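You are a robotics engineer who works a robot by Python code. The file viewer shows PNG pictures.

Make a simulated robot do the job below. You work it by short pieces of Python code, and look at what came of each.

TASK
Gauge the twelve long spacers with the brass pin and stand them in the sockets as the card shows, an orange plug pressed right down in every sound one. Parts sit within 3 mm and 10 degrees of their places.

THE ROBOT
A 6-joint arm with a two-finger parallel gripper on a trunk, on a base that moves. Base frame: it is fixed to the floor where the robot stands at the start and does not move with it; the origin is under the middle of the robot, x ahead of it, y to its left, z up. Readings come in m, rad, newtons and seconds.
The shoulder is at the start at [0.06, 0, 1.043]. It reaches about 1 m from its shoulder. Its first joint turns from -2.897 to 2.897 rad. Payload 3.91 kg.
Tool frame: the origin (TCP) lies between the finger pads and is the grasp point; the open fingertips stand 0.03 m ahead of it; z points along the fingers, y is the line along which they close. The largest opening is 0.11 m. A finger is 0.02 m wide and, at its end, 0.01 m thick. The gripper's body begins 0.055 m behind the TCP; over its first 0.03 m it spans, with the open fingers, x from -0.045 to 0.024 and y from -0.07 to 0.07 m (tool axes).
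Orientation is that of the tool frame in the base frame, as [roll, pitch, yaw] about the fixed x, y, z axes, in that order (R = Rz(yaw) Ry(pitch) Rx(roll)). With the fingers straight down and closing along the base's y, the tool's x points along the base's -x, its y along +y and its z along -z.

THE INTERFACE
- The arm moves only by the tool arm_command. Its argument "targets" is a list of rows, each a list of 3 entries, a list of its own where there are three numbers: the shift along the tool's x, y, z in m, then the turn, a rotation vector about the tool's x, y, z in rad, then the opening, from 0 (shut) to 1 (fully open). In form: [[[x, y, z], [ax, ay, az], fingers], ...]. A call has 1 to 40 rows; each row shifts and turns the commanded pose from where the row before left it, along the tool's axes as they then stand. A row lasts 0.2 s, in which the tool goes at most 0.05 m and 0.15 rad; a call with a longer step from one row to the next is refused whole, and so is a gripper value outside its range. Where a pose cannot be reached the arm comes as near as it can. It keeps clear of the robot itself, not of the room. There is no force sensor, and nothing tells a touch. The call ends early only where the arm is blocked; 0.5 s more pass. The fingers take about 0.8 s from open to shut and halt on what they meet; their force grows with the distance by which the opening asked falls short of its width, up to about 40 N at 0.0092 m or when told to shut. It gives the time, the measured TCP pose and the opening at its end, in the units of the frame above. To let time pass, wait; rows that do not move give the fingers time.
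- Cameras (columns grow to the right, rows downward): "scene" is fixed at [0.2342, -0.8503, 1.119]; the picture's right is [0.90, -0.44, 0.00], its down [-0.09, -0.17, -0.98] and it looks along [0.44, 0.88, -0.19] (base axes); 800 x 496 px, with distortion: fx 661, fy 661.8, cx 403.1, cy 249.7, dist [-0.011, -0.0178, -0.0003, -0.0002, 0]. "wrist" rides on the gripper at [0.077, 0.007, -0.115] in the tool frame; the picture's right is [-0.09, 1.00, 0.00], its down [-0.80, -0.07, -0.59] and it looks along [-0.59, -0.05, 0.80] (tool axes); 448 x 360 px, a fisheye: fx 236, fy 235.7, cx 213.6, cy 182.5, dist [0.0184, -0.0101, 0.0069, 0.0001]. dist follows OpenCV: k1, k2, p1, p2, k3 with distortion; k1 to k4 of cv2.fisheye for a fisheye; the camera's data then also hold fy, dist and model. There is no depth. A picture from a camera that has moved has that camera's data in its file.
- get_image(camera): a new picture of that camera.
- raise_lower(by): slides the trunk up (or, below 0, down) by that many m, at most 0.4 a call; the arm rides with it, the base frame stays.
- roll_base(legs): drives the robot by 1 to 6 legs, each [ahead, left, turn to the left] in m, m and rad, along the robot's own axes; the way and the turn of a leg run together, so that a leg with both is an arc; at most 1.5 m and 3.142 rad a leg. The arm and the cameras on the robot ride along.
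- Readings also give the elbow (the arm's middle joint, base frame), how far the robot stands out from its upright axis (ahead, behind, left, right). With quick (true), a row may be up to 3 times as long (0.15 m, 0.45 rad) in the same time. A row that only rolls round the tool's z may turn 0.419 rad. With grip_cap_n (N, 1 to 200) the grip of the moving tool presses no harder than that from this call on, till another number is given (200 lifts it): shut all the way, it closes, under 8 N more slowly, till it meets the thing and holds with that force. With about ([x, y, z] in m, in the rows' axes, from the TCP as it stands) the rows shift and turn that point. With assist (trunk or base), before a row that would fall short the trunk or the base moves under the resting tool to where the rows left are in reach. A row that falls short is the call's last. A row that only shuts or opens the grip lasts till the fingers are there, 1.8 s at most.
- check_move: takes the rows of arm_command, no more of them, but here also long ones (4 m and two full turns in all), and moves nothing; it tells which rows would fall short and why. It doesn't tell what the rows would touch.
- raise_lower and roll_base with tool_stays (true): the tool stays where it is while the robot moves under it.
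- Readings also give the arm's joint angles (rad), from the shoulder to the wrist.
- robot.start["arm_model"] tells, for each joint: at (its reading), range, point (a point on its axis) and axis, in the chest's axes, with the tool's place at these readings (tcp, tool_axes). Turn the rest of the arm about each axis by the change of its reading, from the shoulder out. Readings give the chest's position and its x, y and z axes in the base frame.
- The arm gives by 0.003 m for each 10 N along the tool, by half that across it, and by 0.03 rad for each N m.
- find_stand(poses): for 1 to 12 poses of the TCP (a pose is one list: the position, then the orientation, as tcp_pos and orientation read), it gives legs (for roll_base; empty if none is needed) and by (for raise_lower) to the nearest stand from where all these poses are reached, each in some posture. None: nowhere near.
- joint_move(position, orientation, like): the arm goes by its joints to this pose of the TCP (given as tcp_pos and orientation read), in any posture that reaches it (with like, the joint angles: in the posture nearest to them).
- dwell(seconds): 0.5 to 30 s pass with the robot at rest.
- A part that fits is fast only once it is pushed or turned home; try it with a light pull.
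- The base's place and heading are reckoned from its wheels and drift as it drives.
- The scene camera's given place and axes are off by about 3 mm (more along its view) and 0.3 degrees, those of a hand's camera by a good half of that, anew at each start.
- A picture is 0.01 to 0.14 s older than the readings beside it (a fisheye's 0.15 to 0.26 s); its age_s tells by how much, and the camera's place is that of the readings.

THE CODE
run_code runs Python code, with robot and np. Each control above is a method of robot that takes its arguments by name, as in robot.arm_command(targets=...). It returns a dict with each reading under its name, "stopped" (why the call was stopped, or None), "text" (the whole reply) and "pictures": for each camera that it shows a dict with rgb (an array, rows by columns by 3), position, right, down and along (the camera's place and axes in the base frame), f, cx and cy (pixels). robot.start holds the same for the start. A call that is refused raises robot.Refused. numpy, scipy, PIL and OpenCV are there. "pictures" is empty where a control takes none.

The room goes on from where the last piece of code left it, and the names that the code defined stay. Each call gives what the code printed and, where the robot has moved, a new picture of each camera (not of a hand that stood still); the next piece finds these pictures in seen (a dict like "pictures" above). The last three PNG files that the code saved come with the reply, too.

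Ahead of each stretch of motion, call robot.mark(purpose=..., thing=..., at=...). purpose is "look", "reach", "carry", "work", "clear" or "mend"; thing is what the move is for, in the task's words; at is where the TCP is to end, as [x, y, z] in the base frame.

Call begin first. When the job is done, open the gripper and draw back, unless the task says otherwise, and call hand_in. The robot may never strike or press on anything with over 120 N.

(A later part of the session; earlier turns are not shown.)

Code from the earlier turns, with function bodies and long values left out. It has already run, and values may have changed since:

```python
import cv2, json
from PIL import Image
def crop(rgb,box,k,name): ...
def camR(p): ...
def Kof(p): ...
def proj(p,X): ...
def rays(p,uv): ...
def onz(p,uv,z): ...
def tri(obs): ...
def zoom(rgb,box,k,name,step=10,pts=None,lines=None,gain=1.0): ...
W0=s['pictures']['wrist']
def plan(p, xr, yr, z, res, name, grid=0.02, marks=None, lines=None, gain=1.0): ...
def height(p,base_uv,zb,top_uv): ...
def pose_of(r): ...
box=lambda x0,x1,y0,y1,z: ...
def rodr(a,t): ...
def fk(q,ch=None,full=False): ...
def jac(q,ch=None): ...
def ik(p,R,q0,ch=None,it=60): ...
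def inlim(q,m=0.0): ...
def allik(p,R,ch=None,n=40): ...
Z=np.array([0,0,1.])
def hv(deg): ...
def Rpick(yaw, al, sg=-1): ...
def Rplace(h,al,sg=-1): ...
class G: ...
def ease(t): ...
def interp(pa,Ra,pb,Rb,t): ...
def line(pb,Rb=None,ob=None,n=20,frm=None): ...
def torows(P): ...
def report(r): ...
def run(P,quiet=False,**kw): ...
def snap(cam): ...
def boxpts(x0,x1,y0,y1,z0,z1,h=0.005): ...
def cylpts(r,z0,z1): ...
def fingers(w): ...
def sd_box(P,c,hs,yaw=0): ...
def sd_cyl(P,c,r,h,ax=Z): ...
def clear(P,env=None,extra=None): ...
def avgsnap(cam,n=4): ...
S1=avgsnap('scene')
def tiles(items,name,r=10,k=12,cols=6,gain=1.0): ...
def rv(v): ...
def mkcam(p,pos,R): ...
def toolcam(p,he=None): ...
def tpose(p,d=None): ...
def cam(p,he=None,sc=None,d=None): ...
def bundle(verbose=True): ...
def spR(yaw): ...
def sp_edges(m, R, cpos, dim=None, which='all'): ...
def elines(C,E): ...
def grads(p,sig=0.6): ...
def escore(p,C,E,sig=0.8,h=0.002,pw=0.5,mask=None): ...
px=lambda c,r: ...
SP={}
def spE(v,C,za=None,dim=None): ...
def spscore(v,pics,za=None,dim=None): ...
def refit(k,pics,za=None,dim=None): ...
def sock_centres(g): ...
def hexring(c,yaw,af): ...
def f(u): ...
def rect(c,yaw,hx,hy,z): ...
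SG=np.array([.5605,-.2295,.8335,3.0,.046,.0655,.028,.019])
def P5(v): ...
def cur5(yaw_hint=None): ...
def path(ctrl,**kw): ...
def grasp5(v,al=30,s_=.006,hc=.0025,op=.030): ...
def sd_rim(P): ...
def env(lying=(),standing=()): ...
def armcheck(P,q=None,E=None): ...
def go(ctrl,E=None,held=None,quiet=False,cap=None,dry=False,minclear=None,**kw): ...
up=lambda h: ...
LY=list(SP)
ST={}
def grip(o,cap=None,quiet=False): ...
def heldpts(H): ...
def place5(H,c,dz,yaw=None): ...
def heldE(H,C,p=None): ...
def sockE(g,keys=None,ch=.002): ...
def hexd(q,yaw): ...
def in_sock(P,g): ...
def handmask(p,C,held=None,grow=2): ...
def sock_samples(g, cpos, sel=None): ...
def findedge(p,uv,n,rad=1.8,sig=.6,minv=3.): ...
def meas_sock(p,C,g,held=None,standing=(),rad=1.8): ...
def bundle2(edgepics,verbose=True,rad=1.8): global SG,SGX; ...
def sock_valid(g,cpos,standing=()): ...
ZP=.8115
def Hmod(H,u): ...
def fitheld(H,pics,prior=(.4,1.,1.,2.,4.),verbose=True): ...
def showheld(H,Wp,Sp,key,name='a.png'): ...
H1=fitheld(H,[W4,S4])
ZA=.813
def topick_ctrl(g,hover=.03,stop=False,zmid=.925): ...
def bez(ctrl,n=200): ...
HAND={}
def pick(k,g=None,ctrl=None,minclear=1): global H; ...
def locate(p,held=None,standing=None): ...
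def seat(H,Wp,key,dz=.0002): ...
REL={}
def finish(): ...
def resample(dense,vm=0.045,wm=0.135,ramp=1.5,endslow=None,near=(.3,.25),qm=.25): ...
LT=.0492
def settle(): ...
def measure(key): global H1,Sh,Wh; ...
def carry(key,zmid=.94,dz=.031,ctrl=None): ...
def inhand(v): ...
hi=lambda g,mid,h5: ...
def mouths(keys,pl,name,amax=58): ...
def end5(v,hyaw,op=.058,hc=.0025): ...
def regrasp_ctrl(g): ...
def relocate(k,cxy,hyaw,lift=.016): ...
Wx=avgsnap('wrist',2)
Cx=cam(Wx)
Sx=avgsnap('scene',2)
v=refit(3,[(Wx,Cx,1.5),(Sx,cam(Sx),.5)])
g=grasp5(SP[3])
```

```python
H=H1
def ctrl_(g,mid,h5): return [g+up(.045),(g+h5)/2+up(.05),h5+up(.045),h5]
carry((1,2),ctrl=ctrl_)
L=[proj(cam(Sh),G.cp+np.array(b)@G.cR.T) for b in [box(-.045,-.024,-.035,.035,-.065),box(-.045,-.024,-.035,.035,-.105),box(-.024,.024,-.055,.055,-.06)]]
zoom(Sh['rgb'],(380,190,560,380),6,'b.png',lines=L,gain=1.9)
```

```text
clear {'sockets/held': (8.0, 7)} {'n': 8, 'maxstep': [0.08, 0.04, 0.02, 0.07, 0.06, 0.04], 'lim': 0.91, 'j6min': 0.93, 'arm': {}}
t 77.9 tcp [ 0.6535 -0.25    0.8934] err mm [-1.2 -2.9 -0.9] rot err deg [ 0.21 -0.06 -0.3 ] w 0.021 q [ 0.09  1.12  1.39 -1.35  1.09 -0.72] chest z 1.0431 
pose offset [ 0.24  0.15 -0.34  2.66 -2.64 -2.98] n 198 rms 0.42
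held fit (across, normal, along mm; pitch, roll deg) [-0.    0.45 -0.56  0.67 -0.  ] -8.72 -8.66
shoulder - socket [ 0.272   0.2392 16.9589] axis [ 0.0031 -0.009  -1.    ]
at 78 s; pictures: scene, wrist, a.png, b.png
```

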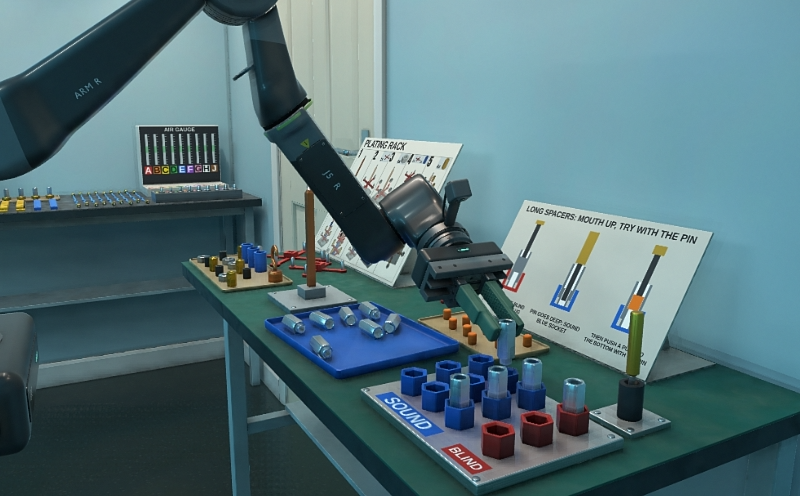

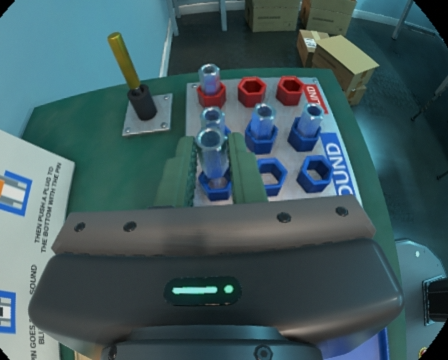

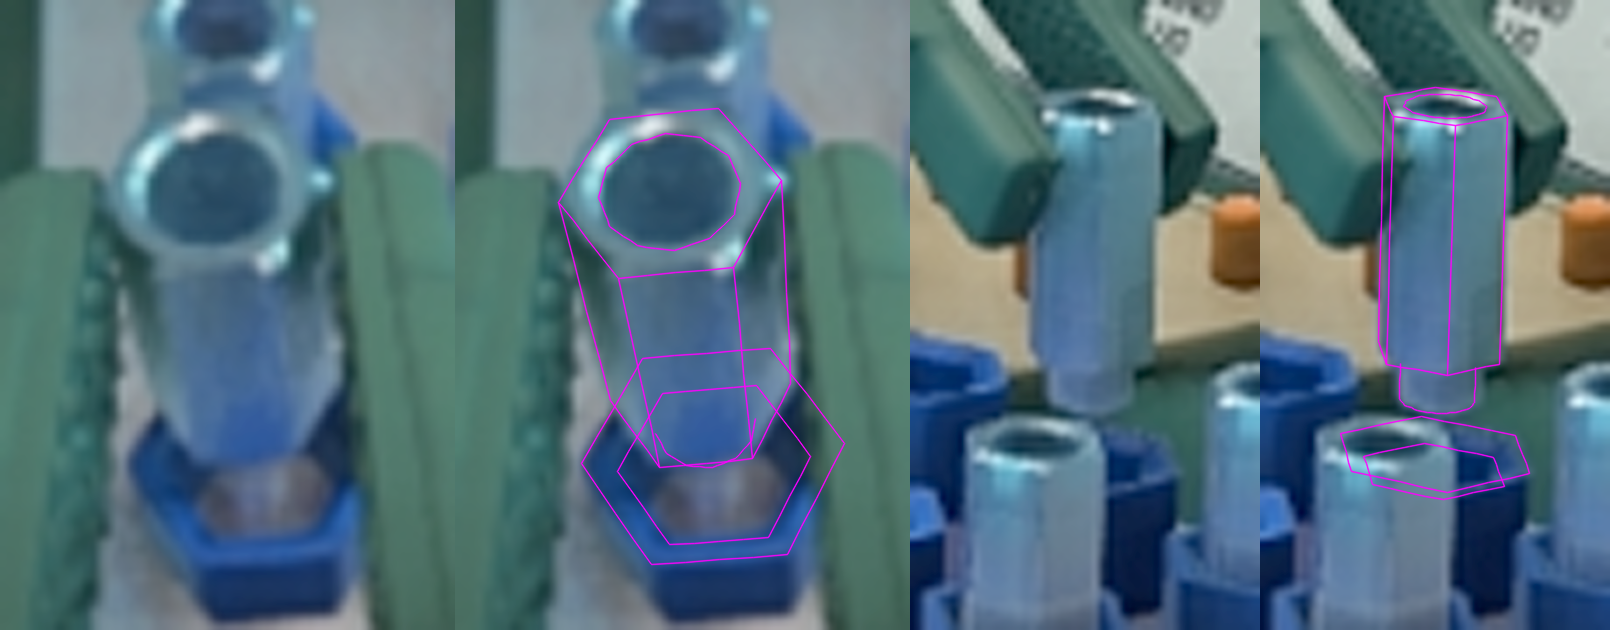

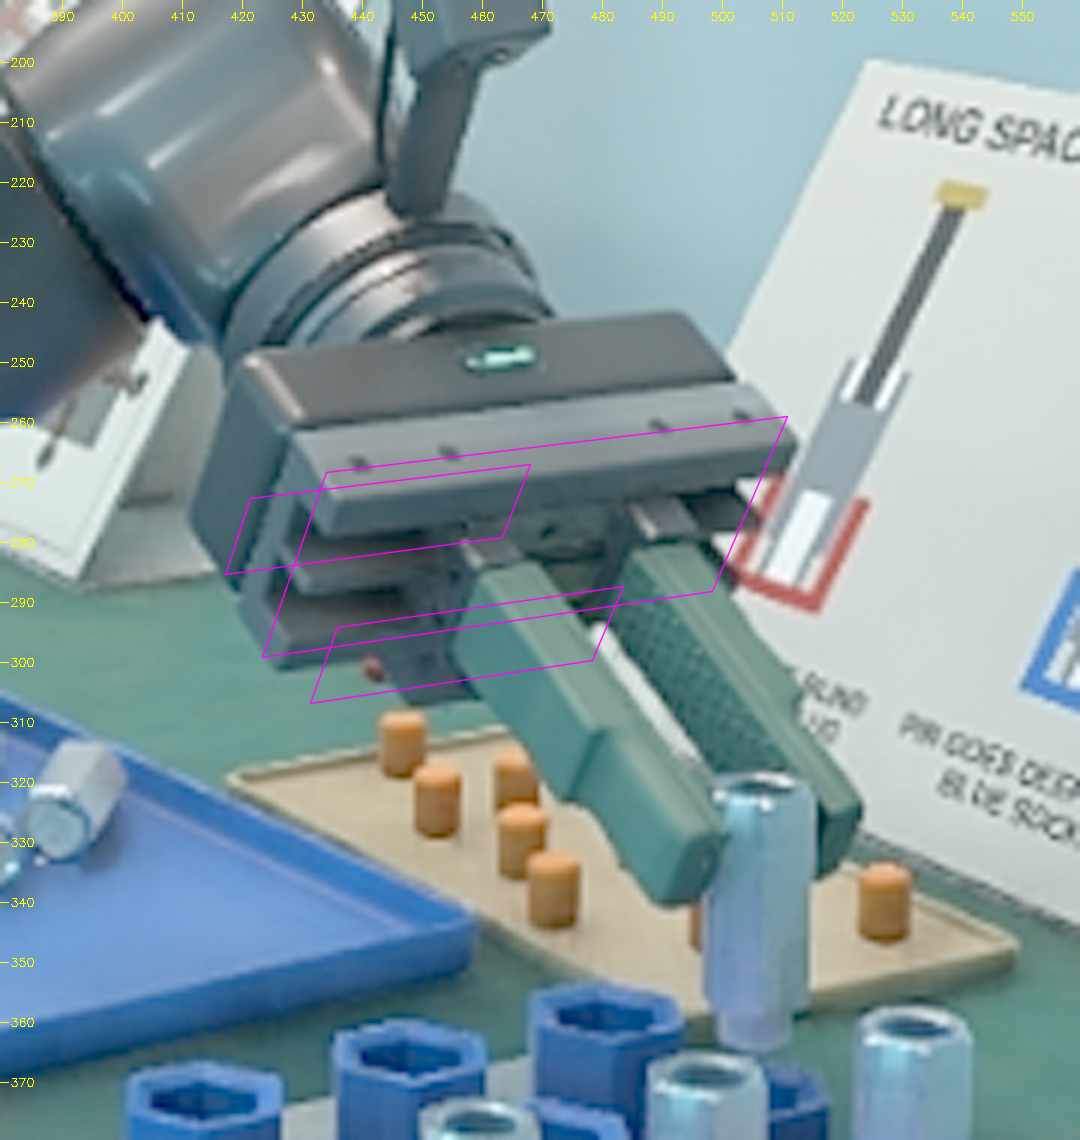

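```python
BODY=np.vstack([boxpts(-.024,.024,-.06,.06,-.115,-.058,.008),boxpts(-.045,-.024,-.02,.02,-.105,-.058,.006),cylpts(.04,-.255,-.115),boxpts(.07,.11,-.01,.025,-.16,-.112,.008),boxpts(.03,.08,-.008,.016,-.145,-.13,.008)])
finish()
def tops(pl,name,keys=None):
    T=[]
    for p in pl:
        C=cam(p)
        for key in (keys or ST):
            m=sock_centres(SG)[key].copy(); m[2]=ZP+LT; d=C['position']-m; L=np.linalg.norm(d); uv=proj(C,m)[0]; r=.013/L*p['f']; k_=110/r
            im=cv2.warpAffine(p['rgb'],np.array([[k_,0,110-uv[0]*k_],[0,k_,110-uv[1]*k_]]),(220,220),flags=cv2.INTER_CUBIC)
            cv2.putText(im,'%s #%s %.0fdeg'%(key,ST.get(key),np.rad2deg(np.arccos(d[2]/L))),(3,13),0,.45,(255,255,0),1); T.append(im)
    n=min(6,len(keys or ST))
    while len(T)%n: T.append(np.zeros_like(T[0]))
    Image.fromarray(np.vstack([np.hstack(T[i:i+n]) for i in range(0,len(T),n)])).save(name)
tops([Wh,REL[(1,2)][0],HAND[3][1],REL[(3,2)][0]],'b.png')
```

```text
move mm [ -0.3  -0.3 -31. ]
t 79.6 tcp [ 0.655  -0.2499  0.8641] err mm [ 0.5 -2.5  0.7] rot err deg [ 0.21 -0.04 -0.24] w 0.021 q [ 0.1   1.17  1.38 -1.38  1.08 -0.67] chest z 1.0431
at 80 s; pictures: scene, wrist, r.png, b.png
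```

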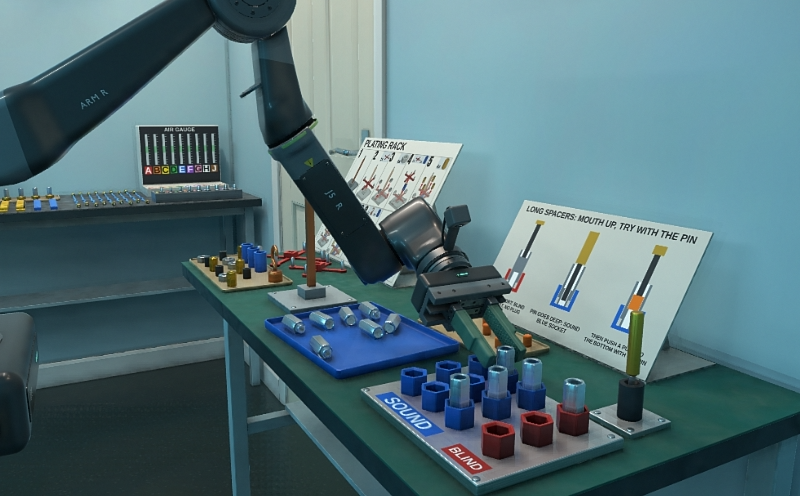

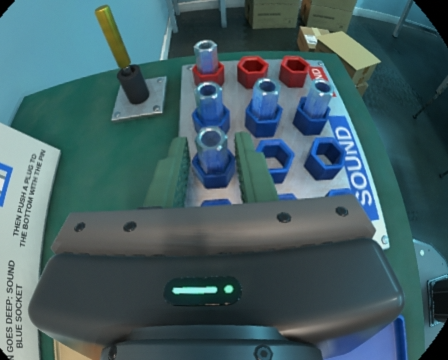

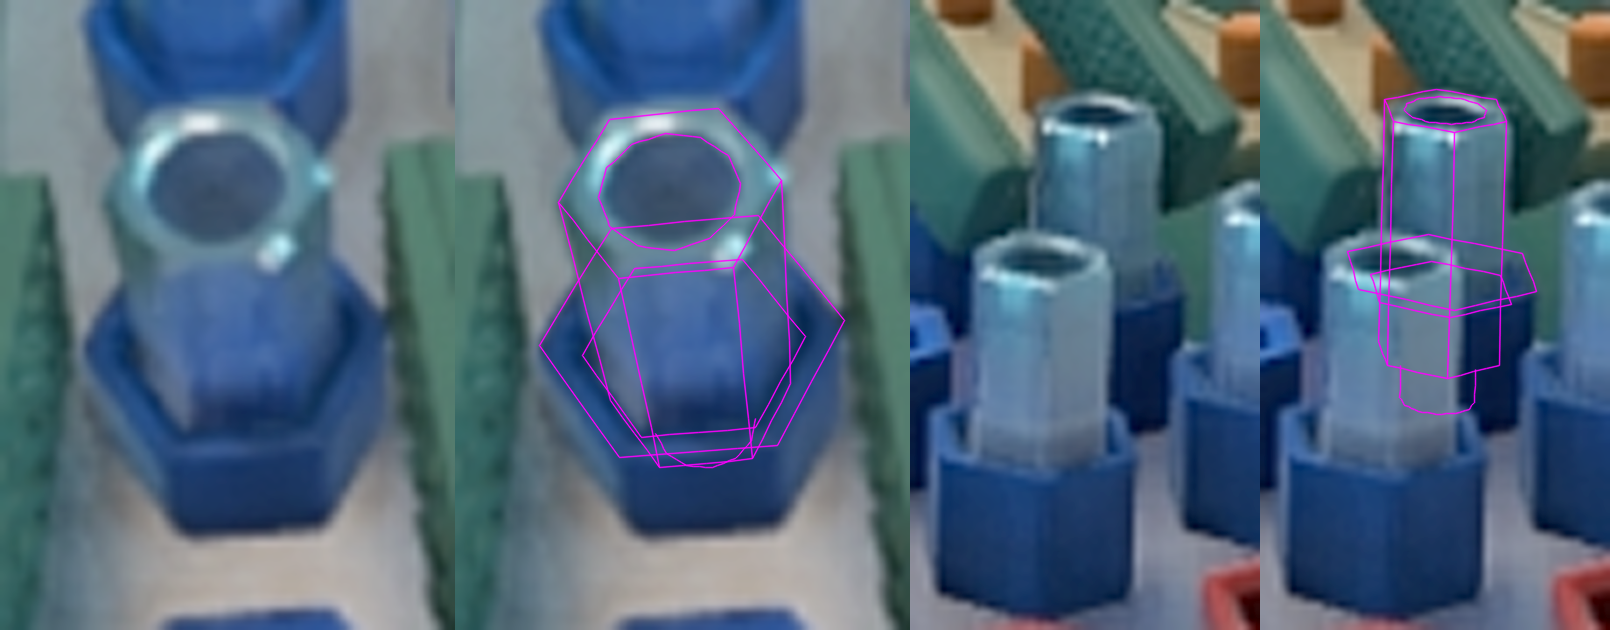

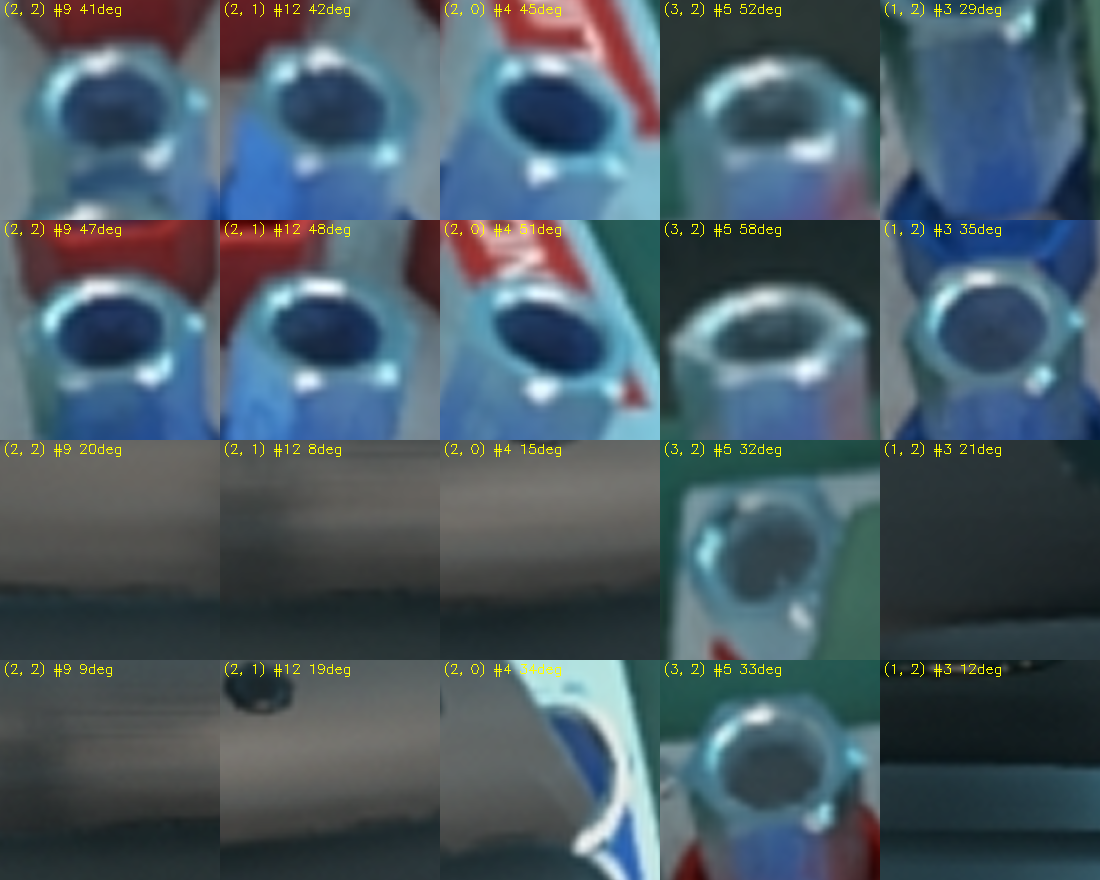

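```python
v=SP[2].copy(); u=np.r_[np.cross(Z,hv(v[2])),0,0,0]; print(u)
g0=grasp5(v,s_=.022,hc=.0118,op=.034)+u*.0045
g1=g0+u*.0135
v2=v.copy(); v2[:2]+=u[:2]*.010
g2=grasp5(v2,s_=.010,hc=.0125,op=.034)
robot.mark(purpose='reach',thing='long spacer by the tray wall',at=P5(g0)[0].tolist())
E=env(LY,ST)
P=go(topick_ctrl(g0),E,dry=True)
```

```text
[ 0.9996 -0.0281  0.      0.      0.      0.    ]
clear {'rim/fing': (2.3, 30), 'sp2/fing': (2.4, 30), 'standing/fing': (5.0, 0)} {'n': 31, 'maxstep': [0.04, 0.07, 0.07, 0.16, 0.1, 0.25], 'lim': 0.46, 'j6min': 0.64, 'arm': {}}
at 80 s; pictures: none, as the robot has not moved
```

```python
P=go(topick_ctrl(g0),dry=True)
run(P,quiet=True); G.yaw=g0[3]
robot.mark(purpose='work',thing='long spacer, drawn off the tray wall',at=P5(g2)[0].tolist())
P=resample([P5(x) for x in np.linspace(g0,g1,20)],vm=.006,ramp=1)+resample([P5(x) for x in np.linspace(g1,g2,20)],vm=.012,ramp=1)
run(P); settle()
Wx=avgsnap('wrist',2);Cx=cam(Wx);Sx=avgsnap('scene',2)
SP[2]=v2; v=refit(2,[(Wx,Cx,1.5),(Sx,cam(Sx),.5)]); print((v-SP[2])*[1000,1000,1])
Image.fromarray(np.hstack([zoom(Wx['rgb'],(160,90,270,200),7,None,lines=l,gain=1.3) for l in (None,elines(Cx,spE(v,Cx)))])).save('a.png')
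zoom(Sx['rgb'],(280,310,380,380),9,'b.png',lines=elines(cam(Sx),spE(v,cam(Sx))))
```

```text
t 88.7 tcp [ 0.5242 -0.0343  0.8469] err mm [ 0.3 -0.5 -0.6] rot err deg [-0.19  0.08  0.14] w 0.0331 q [-0.25  0.91  1.76 -0.75  0.79  2.47] chest z 1.0428 
[ 0.3397 -2.2473  0.5716]
at 89 s; pictures: scene, wrist, a.png, b.png
```

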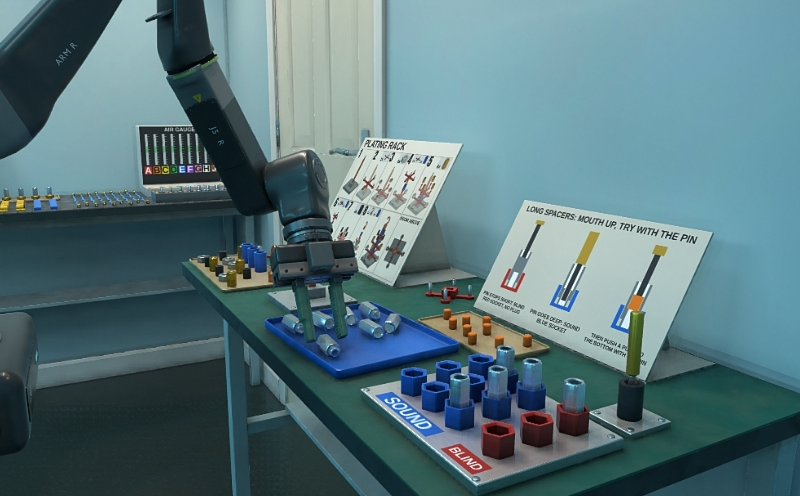

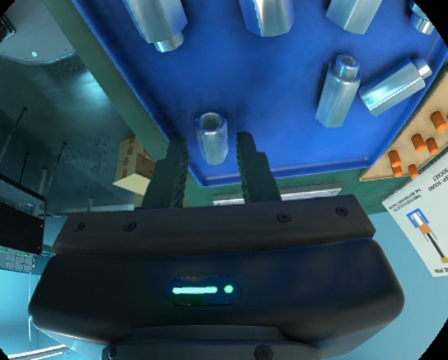

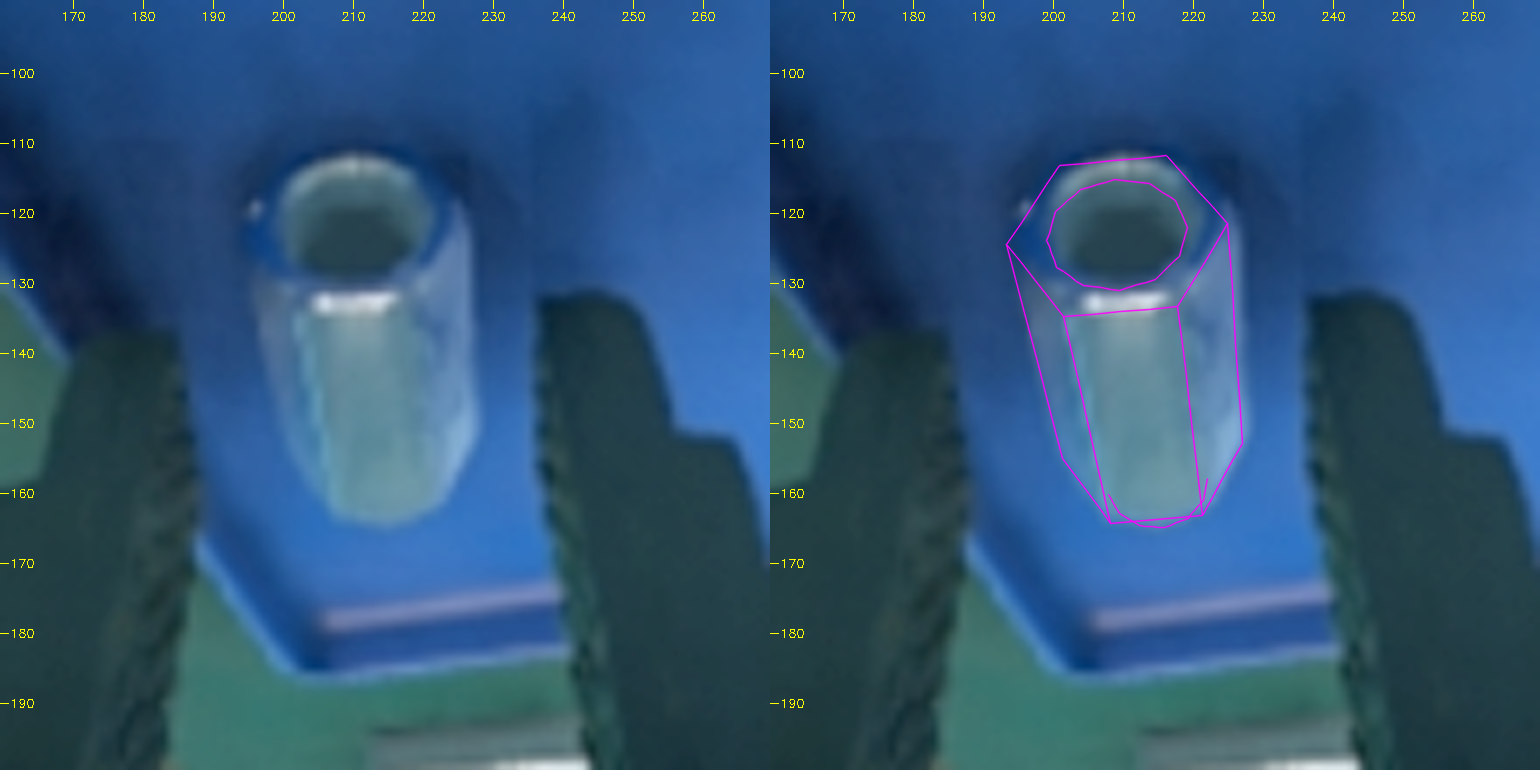

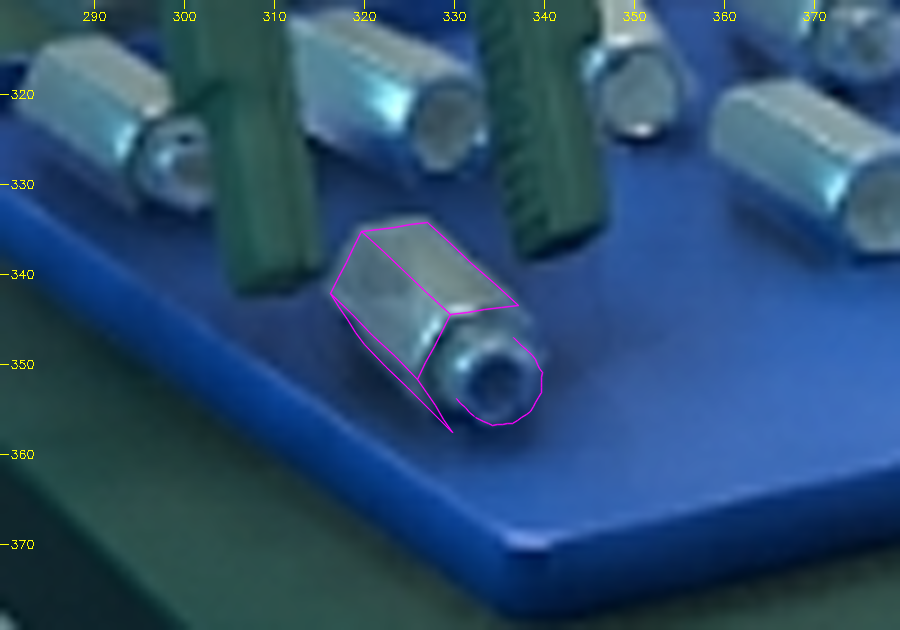

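```python
SP[2]=v2+[.0007,-.0003,.4]
g=grasp5(SP[2],op=.033)
pick(2,g=g,ctrl=[g])
carry((3,1),ctrl=hi)
```

```text
clear {'table/fing': (3.5, 2), 'rim/fing': (4.3, 2)} {'n': 3, 'maxstep': [0.0, 0.01, 0.01, 0.01, 0.01, 0.01], 'lim': 0.52, 'j6min': 0.78, 'arm': {}}
t 90.3 tcp [ 0.5252 -0.0301  0.8366] err mm [ 0.5 -0.  -0.9] rot err deg [-0.19  0.13 -0.29] w 0.0331 q [-0.25  0.93  1.75 -0.76  0.78  2.48] chest z 1.0428 
t 91.4 tcp [ 0.5249 -0.0302  0.8369] err mm [ 0.2 -0.1 -0.6] rot err deg [-0.3   0.28  0.26] w 0.0214 q [-0.25  0.93  1.75 -0.76  0.78  2.48] chest z 1.0428 
clear {'table/held': (3.2, 0), 'sockets/held': (8.0, 31), 'table/fing': (8.1, 0)} {'n': 32, 'maxstep': [0.05, 0.07, 0.07, 0.2, 0.1, 0.24], 'lim': 0.48, 'j6min': 0.62, 'arm': {}}
t 98.3 tcp [ 0.6143 -0.3611  0.8934] err mm [ 0.7 -1.9 -0.4] rot err deg [-0.03 -0.02 -0.  ] w 0.0214 q [ 0.32  1.09  1.45 -1.53  0.94 -0.72] chest z 1.0425 
pose offset [ 0.25 -0.08 -0.33  0.5  -0.87 -0.51] n 38 rms 0.3
held fit (across, normal, along mm; pitch, roll deg) [ 0.02  0.31  0.13 -0.84 -0.75] -8.55 -8.2
shoulder - socket [ 0.209   0.8584 16.3283] axis [ 0.0001  0.0152 -0.9999]
at 99 s; pictures: scene, wrist, g.png, a.png
```

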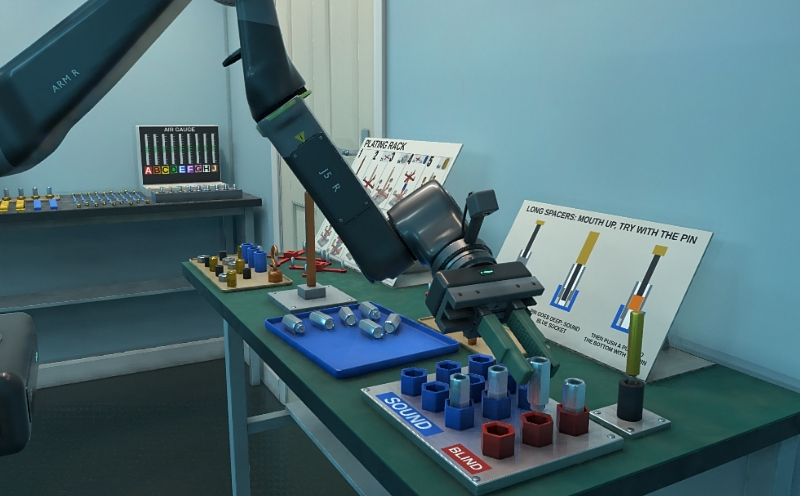

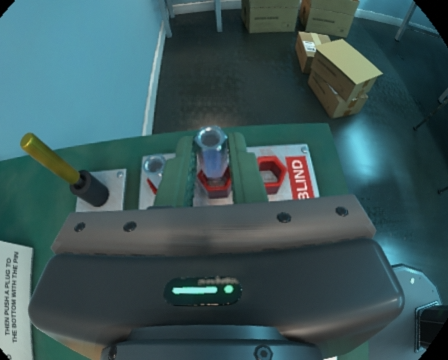

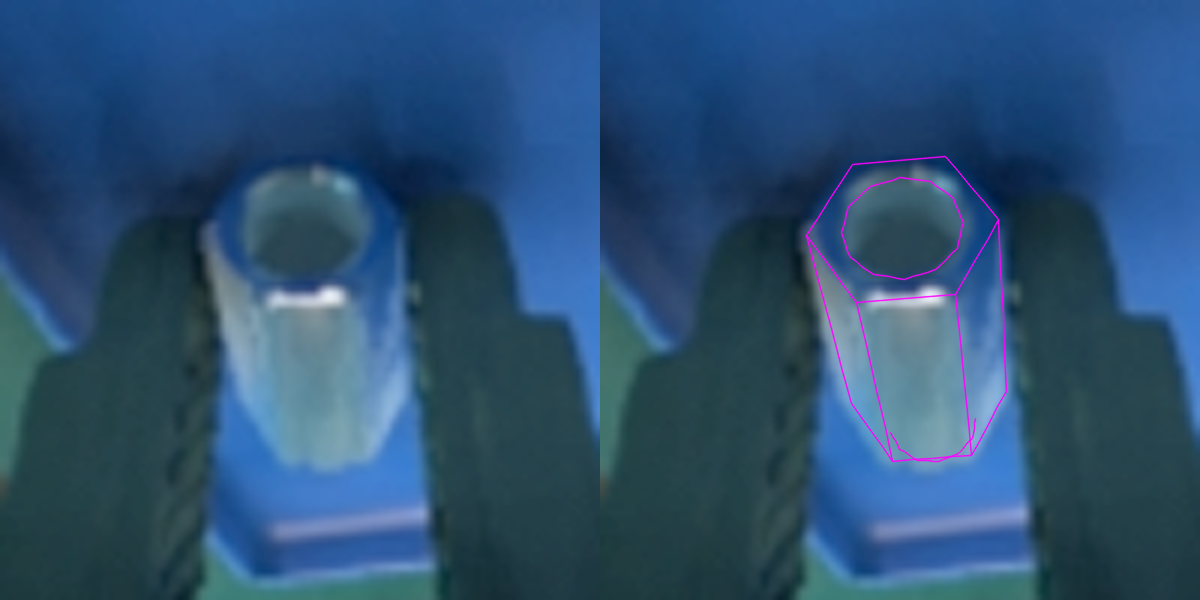

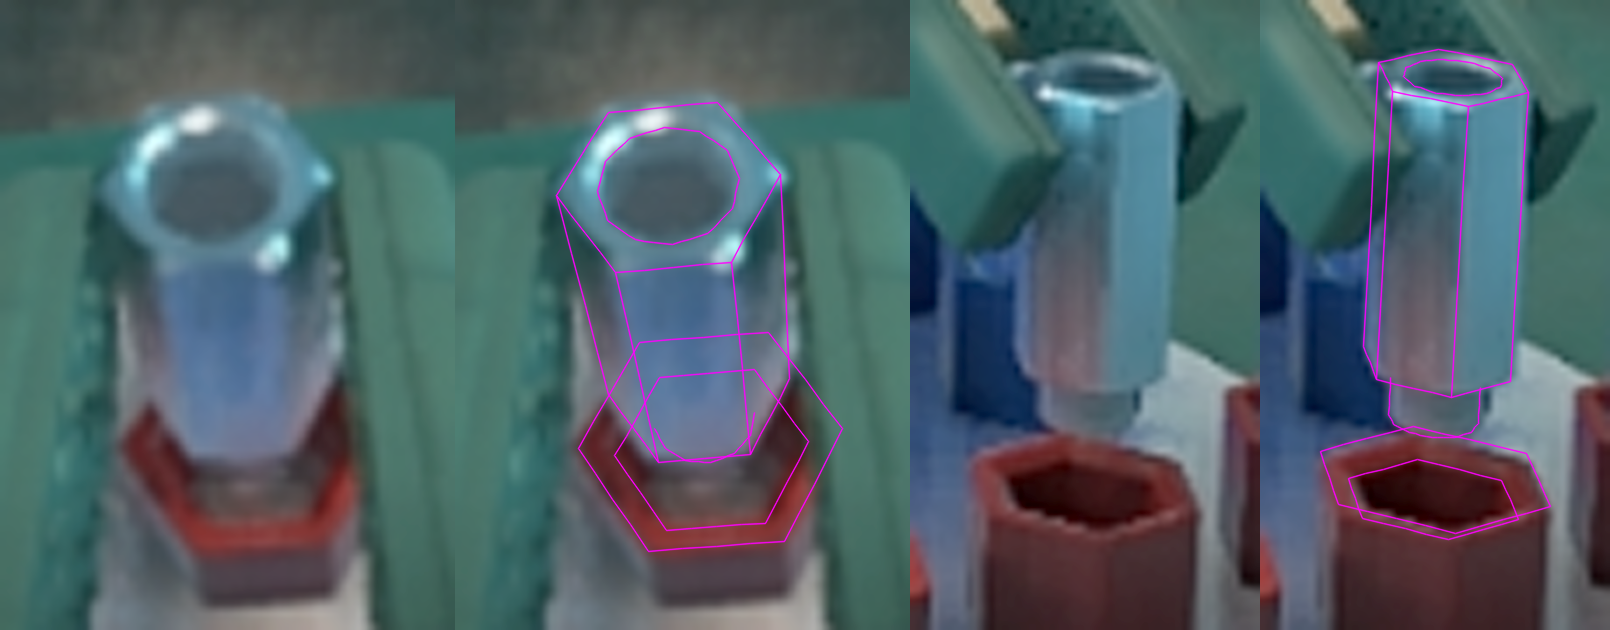

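```python
finish()
def armpts(p,R,q):
    _,_,pts,axs=fk(q,full=True); w=pts[4]; e=pts[3]; ax=axs[3]; w5=e+ax*((w-e)@ax); wc=p-R[:,2]*.205
    return np.vstack([np.linspace(e,w5,14),np.linspace(w5,wc+(wc-w5)*.3,5)])
def postclear(P):
    q=np.array(G.last['joint angles']); f=env()['post']; out=[]
    for p,R,o in P:
        q,_=ik(p,R,q); out.append((f(armpts(p,R,q)).min()-.05,f(p+BODY@R.T).min()))
    return np.round(np.min(out,0)*1000)
g=grasp5(SP[1],op=.029); P=go(topick_ctrl(g),env([j for j in LY if j!=1],ST),dry=True); print(postclear(P))
```

```text
move mm [ -0.2  -0.8 -30.3]
t 100.0 tcp [ 0.6137 -0.3628  0.8634] err mm [ 0.3 -2.8 -0. ] rot err deg [-0.03 -0.02 -0.  ] w 0.0214 q [ 0.33  1.14  1.44 -1.57  0.93 -0.66] chest z 1.0425 
clear {'rim/fing': (3.5, 30), 'table/fing': (3.5, 30), 'standing/fing': (5.0, 0), 'sp6/fing': (7.1, 30)} {'n': 31, 'maxstep': [0.06, 0.07, 0.07, 0.2, 0.1, 0.24], 'lim': 0.48, 'j6min': 0.61, 'arm': {'post': 29}}
[15. 30.]
at 101 s; pictures: scene, wrist, r.png
```

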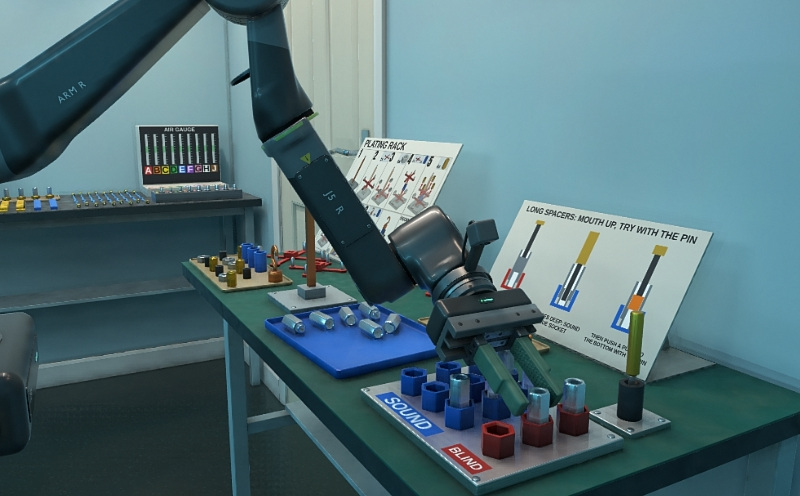

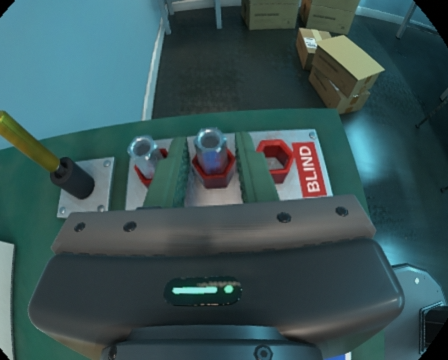

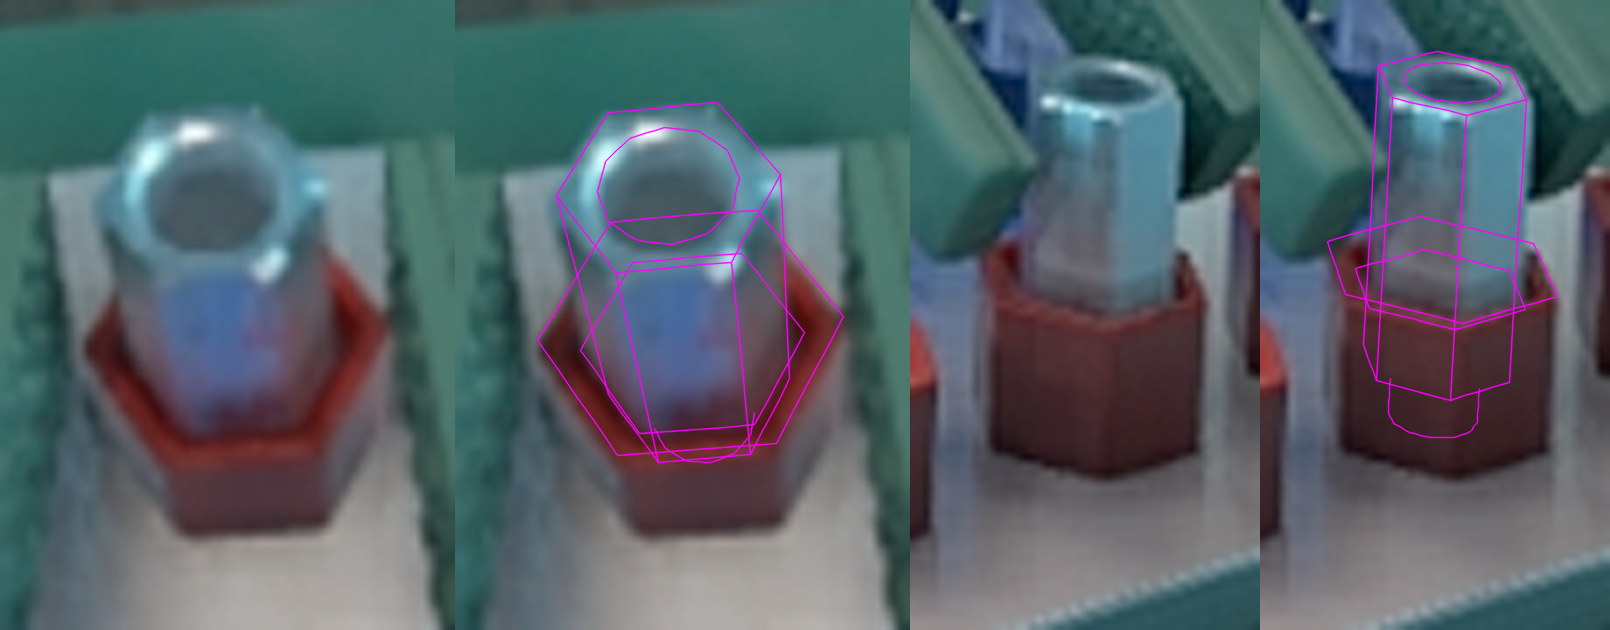

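```python
def wristpts(p,R,q):
    _,_,pts,axs=fk(q,full=True); w=pts[4]; e=pts[3]; ax=axs[3]; w5=e+ax*((w-e)@ax); wc=p-R[:,2]*.205; n=(wc-w5)/np.linalg.norm(wc-w5)
    a=np.cross(n,ax); a/=np.linalg.norm(a); b=np.cross(n,a); T=np.linspace(0,6.28,20)
    cyl=[wc+n*h+.047*(a*np.cos(t)+b*np.sin(t)) for h in np.linspace(-.095,.05,12) for t in T]
    fa=[e+(w5-e)*l+a*i*.04+n*j*.035 for l in np.linspace(0,1,25) for i in(-1,0,1) for j in(-1,0,1)]
    return np.array(cyl+fa)
def postclear(P,per=False):
    q=np.array(G.last['joint angles']); f=lambda Q:sd_cyl(Q,np.array([.584,.201,.907]),.009,.107); out=[]
    for p,R,o in P:
        q,_=ik(p,R,q); out.append((f(wristpts(p,R,q)).min(),f(p+BODY@R.T).min()))
    return np.round(np.array(out).T*1000) if per else np.round(np.min(out,0)*1000)
print(tri([(cam(S1),(308.5,180.5)),(cam(W0),(165.5,215))]), height(cam(S1),(311,286),.8305,(308.5,180)))
for al in (24,27,30):
    g=grasp5(SP[1],al,op=.029); P=go(topick_ctrl(g),dry=True); print(al,postclear(P,True)[:,-14:])
    Rk=Rpick(SP[1][2],al); pk=P5(g)[0]; m=Rk.T@(np.array([*SP[1][:2],ZA])-pk); Ht=(m,Rk.T@spR(SP[1][2]))
    for key in((3,0),(1,1)): print(key,clear([P5(place5(Ht,sock_centres(SG)[key],-.0015)+[0,0,0,0,0,.031])],env([],ST)))
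# check the wrist model on a picture
p=REL[(3,1)][1]; Wp=wristpts(*p['cmd'],ik(*p['cmd'],p['q'])[0]); zoom(p['rgb'],(280,100,520,340),4,'a.png',pts=proj(cam(p),Wp))
```

```text
(array([0.5759, 0.203 , 1.0011]), [0.012736210483329355, 0.012736210483329471]) (array([0.5837, 0.1986, 0.8305]), array([0.5838, 0.1986, 1.0113]))
24 [[216. 200. 181. 161. 141. 125. 118. 115. 105.  84.  52.  35.  30.  28.]
 [231. 213. 195. 177. 157. 139. 121. 103.  84.  64.  47.  44.  44.  44.]]
(3, 0) {'sockets/fing': (np.float64(1.2), 0), 'standing/fing': (np.float64(3.5), 0), 'sockets/body': (np.float64(5.0), 0), 'standing/body': (np.float64(10.5), 0)}
(1, 1) {'sockets/fing': (np.float64(1.2), 0), 'standing/fing': (np.float64(10.2), 0)}
27 [[214. 196. 176. 155. 137. 126. 122. 119. 103.  78.  43.  24.  20.  18.]
 [229. 211. 192. 173. 154. 135. 118.  99.  80.  60.  42.  39.  39.  39.]]
(3, 0) {'sockets/fing': (np.float64(1.7), 0), 'standing/fing': (np.float64(4.7), 0), 'sockets/body': (np.float64(10.4), 0), 'standing/body': (np.float64(12.2), 0)}
(1, 1) {'sockets/fing': (np.float64(1.7), 0), 'standing/fing': (np.float64(10.2), 0)}
30 [[203. 184. 164. 146. 133. 128. 127. 118.  97.  67.  31.  17.  15.  16.]
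 [219. 201. 182. 163. 145. 128. 111.  93.  73.  54.  37.  35.  34.  34.]]
(3, 0) {'sockets/fing': (np.float64(2.2), 0), 'standing/fing': (np.float64(6.9), 0), 'standing/body': (np.float64(13.5), 0), 'sockets/body': (np.float64(15.9), 0)}
(1, 1) {'sockets/fing': (np.float64(2.2), 0), 'standing/fing': (np.float64(10.2), 0)}
at 101 s; pictures: a.png
```

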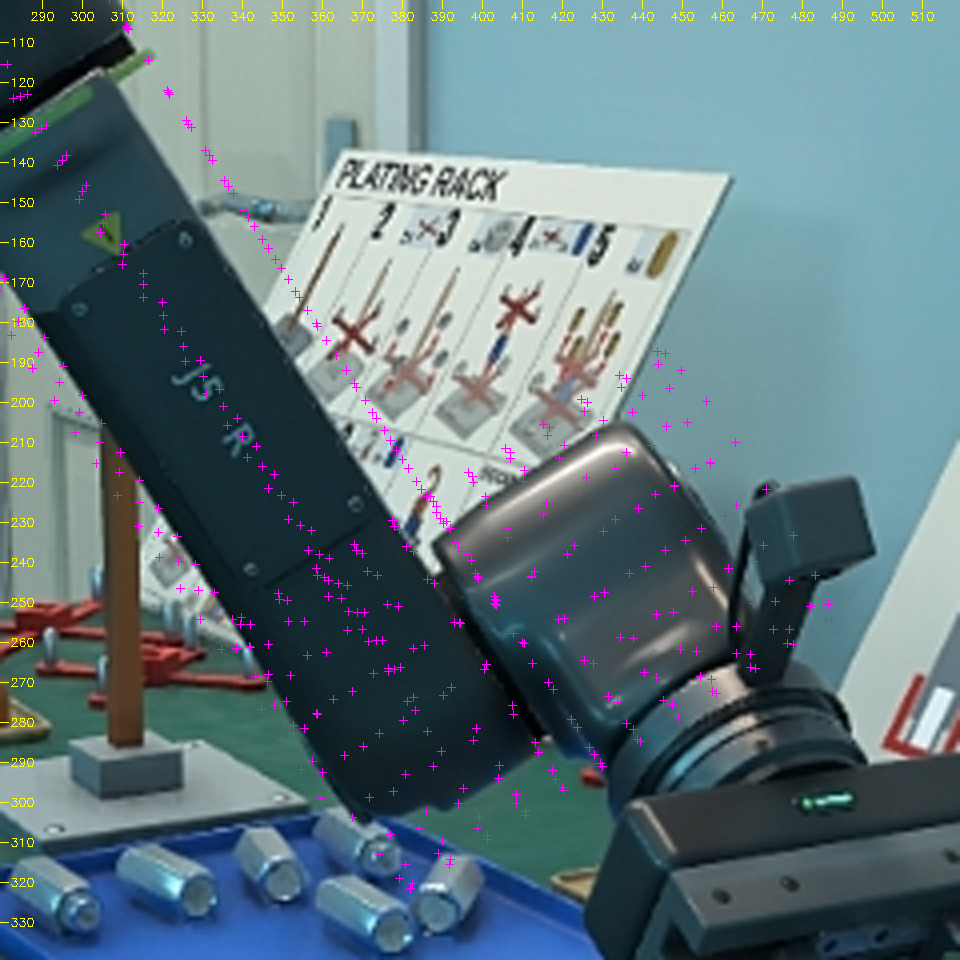

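```python
pick(1,g=grasp5(SP[1],29,op=.029))
```

```text
clear {'rim/fing': (3.5, 30), 'table/fing': (3.5, 30), 'standing/fing': (5.0, 0), 'sp6/fing': (7.1, 30), 'sockets/fing': (9.9, 0)} {'n': 31, 'maxstep': [0.06, 0.07, 0.07, 0.2, 0.09, 0.24], 'lim': 0.49, 'j6min': 0.62, 'arm': {'post': 30}}
t 107.9 tcp [0.5065 0.08   0.8359] err mm [-0.3 -1.8 -1.7] rot err deg [-0.01  0.13  0.11] w 0.0292 q [-0.5   0.92  1.76 -0.69  0.79  2.51] chest z 1.0427 
t 108.8 tcp [0.5061 0.0801 0.8363] err mm [-0.7 -1.7 -1.3] rot err deg [-0.32 -0.17  0.14] w 0.0211 q [-0.5   0.92  1.76 -0.7   0.79  2.52] chest z 1.0427
at 109 s; pictures: scene, wrist, g.png
```

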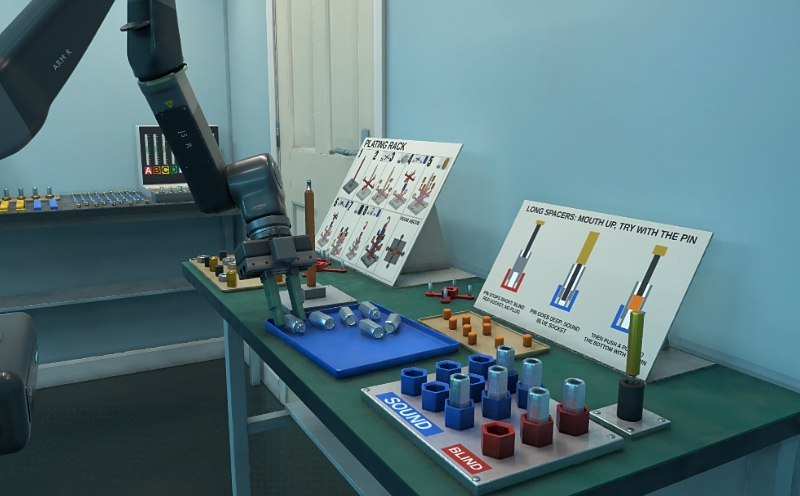

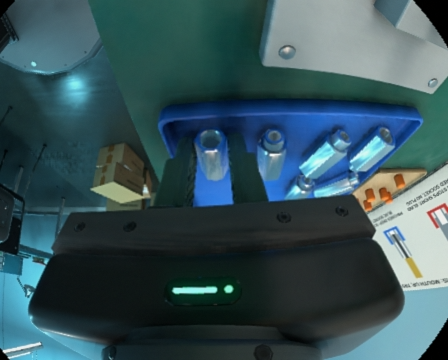

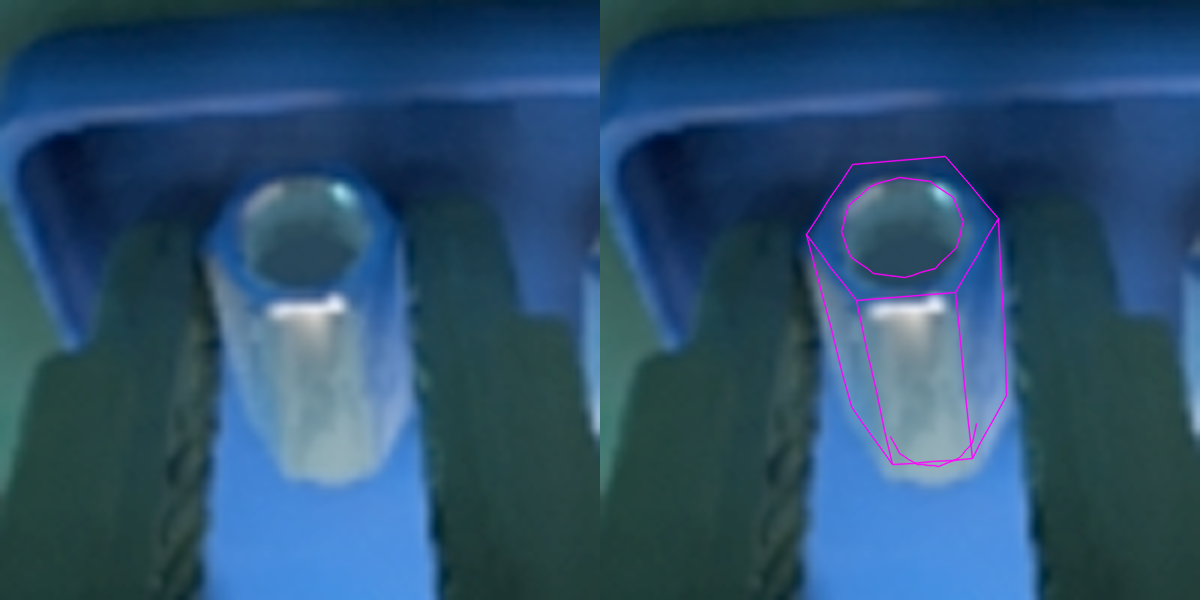

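```python
key=(3,0); h5=place5(H,sock_centres(SG)[key],.031); g=cur5(); mid=(g+h5)/2; mid[2]=.94
P=go(hi(g,mid,h5),env(LY,ST),heldpts(H),dry=True); pc=postclear(P,True); print(pc[:,:10]); assert pc.min()>12
carry(key,ctrl=hi)
```

```text
clear {'table/held': (3.3, 0), 'sockets/held': (8.0, 30), 'table/fing': (8.1, 0)} {'n': 31, 'maxstep': [0.06, 0.08, 0.07, 0.23, 0.1, 0.25], 'lim': 0.48, 'j6min': 0.61, 'arm': {'post': 30}}
[[ 16.  34.  75. 106. 126. 133. 137. 146. 162. 183.]
 [ 36.  42.  62.  83. 103. 121. 138. 156. 175. 194.]]
clear {'table/held': (3.3, 0), 'sockets/held': (8.0, 30), 'table/fing': (8.1, 0)} {'n': 31, 'maxstep': [0.06, 0.08, 0.07, 0.23, 0.1, 0.25], 'lim': 0.48, 'j6min': 0.61, 'arm': {'post': 30}}
t 116.0 tcp [ 0.5671 -0.3631  0.8927] err mm [-0.5 -1.9 -0.5] rot err deg [ 0.05  0.02 -0.23] w 0.0211 q [ 0.36  1.04  1.6  -1.65  0.93 -0.58] chest z 1.0424 
pose offset [ 0.02 -0.26 -0.09 -0.05  0.34 -0.61] n 33 rms 0.39
held fit (across, normal, along mm; pitch, roll deg) [-0.02  1.01  1.22 -1.15 -1.61] -9.06 -7.79
shoulder - socket [-0.0815  1.5705 15.4904] axis [-0.0015  0.0199 -0.9998]
at 117 s; pictures: scene, wrist, a.png
```

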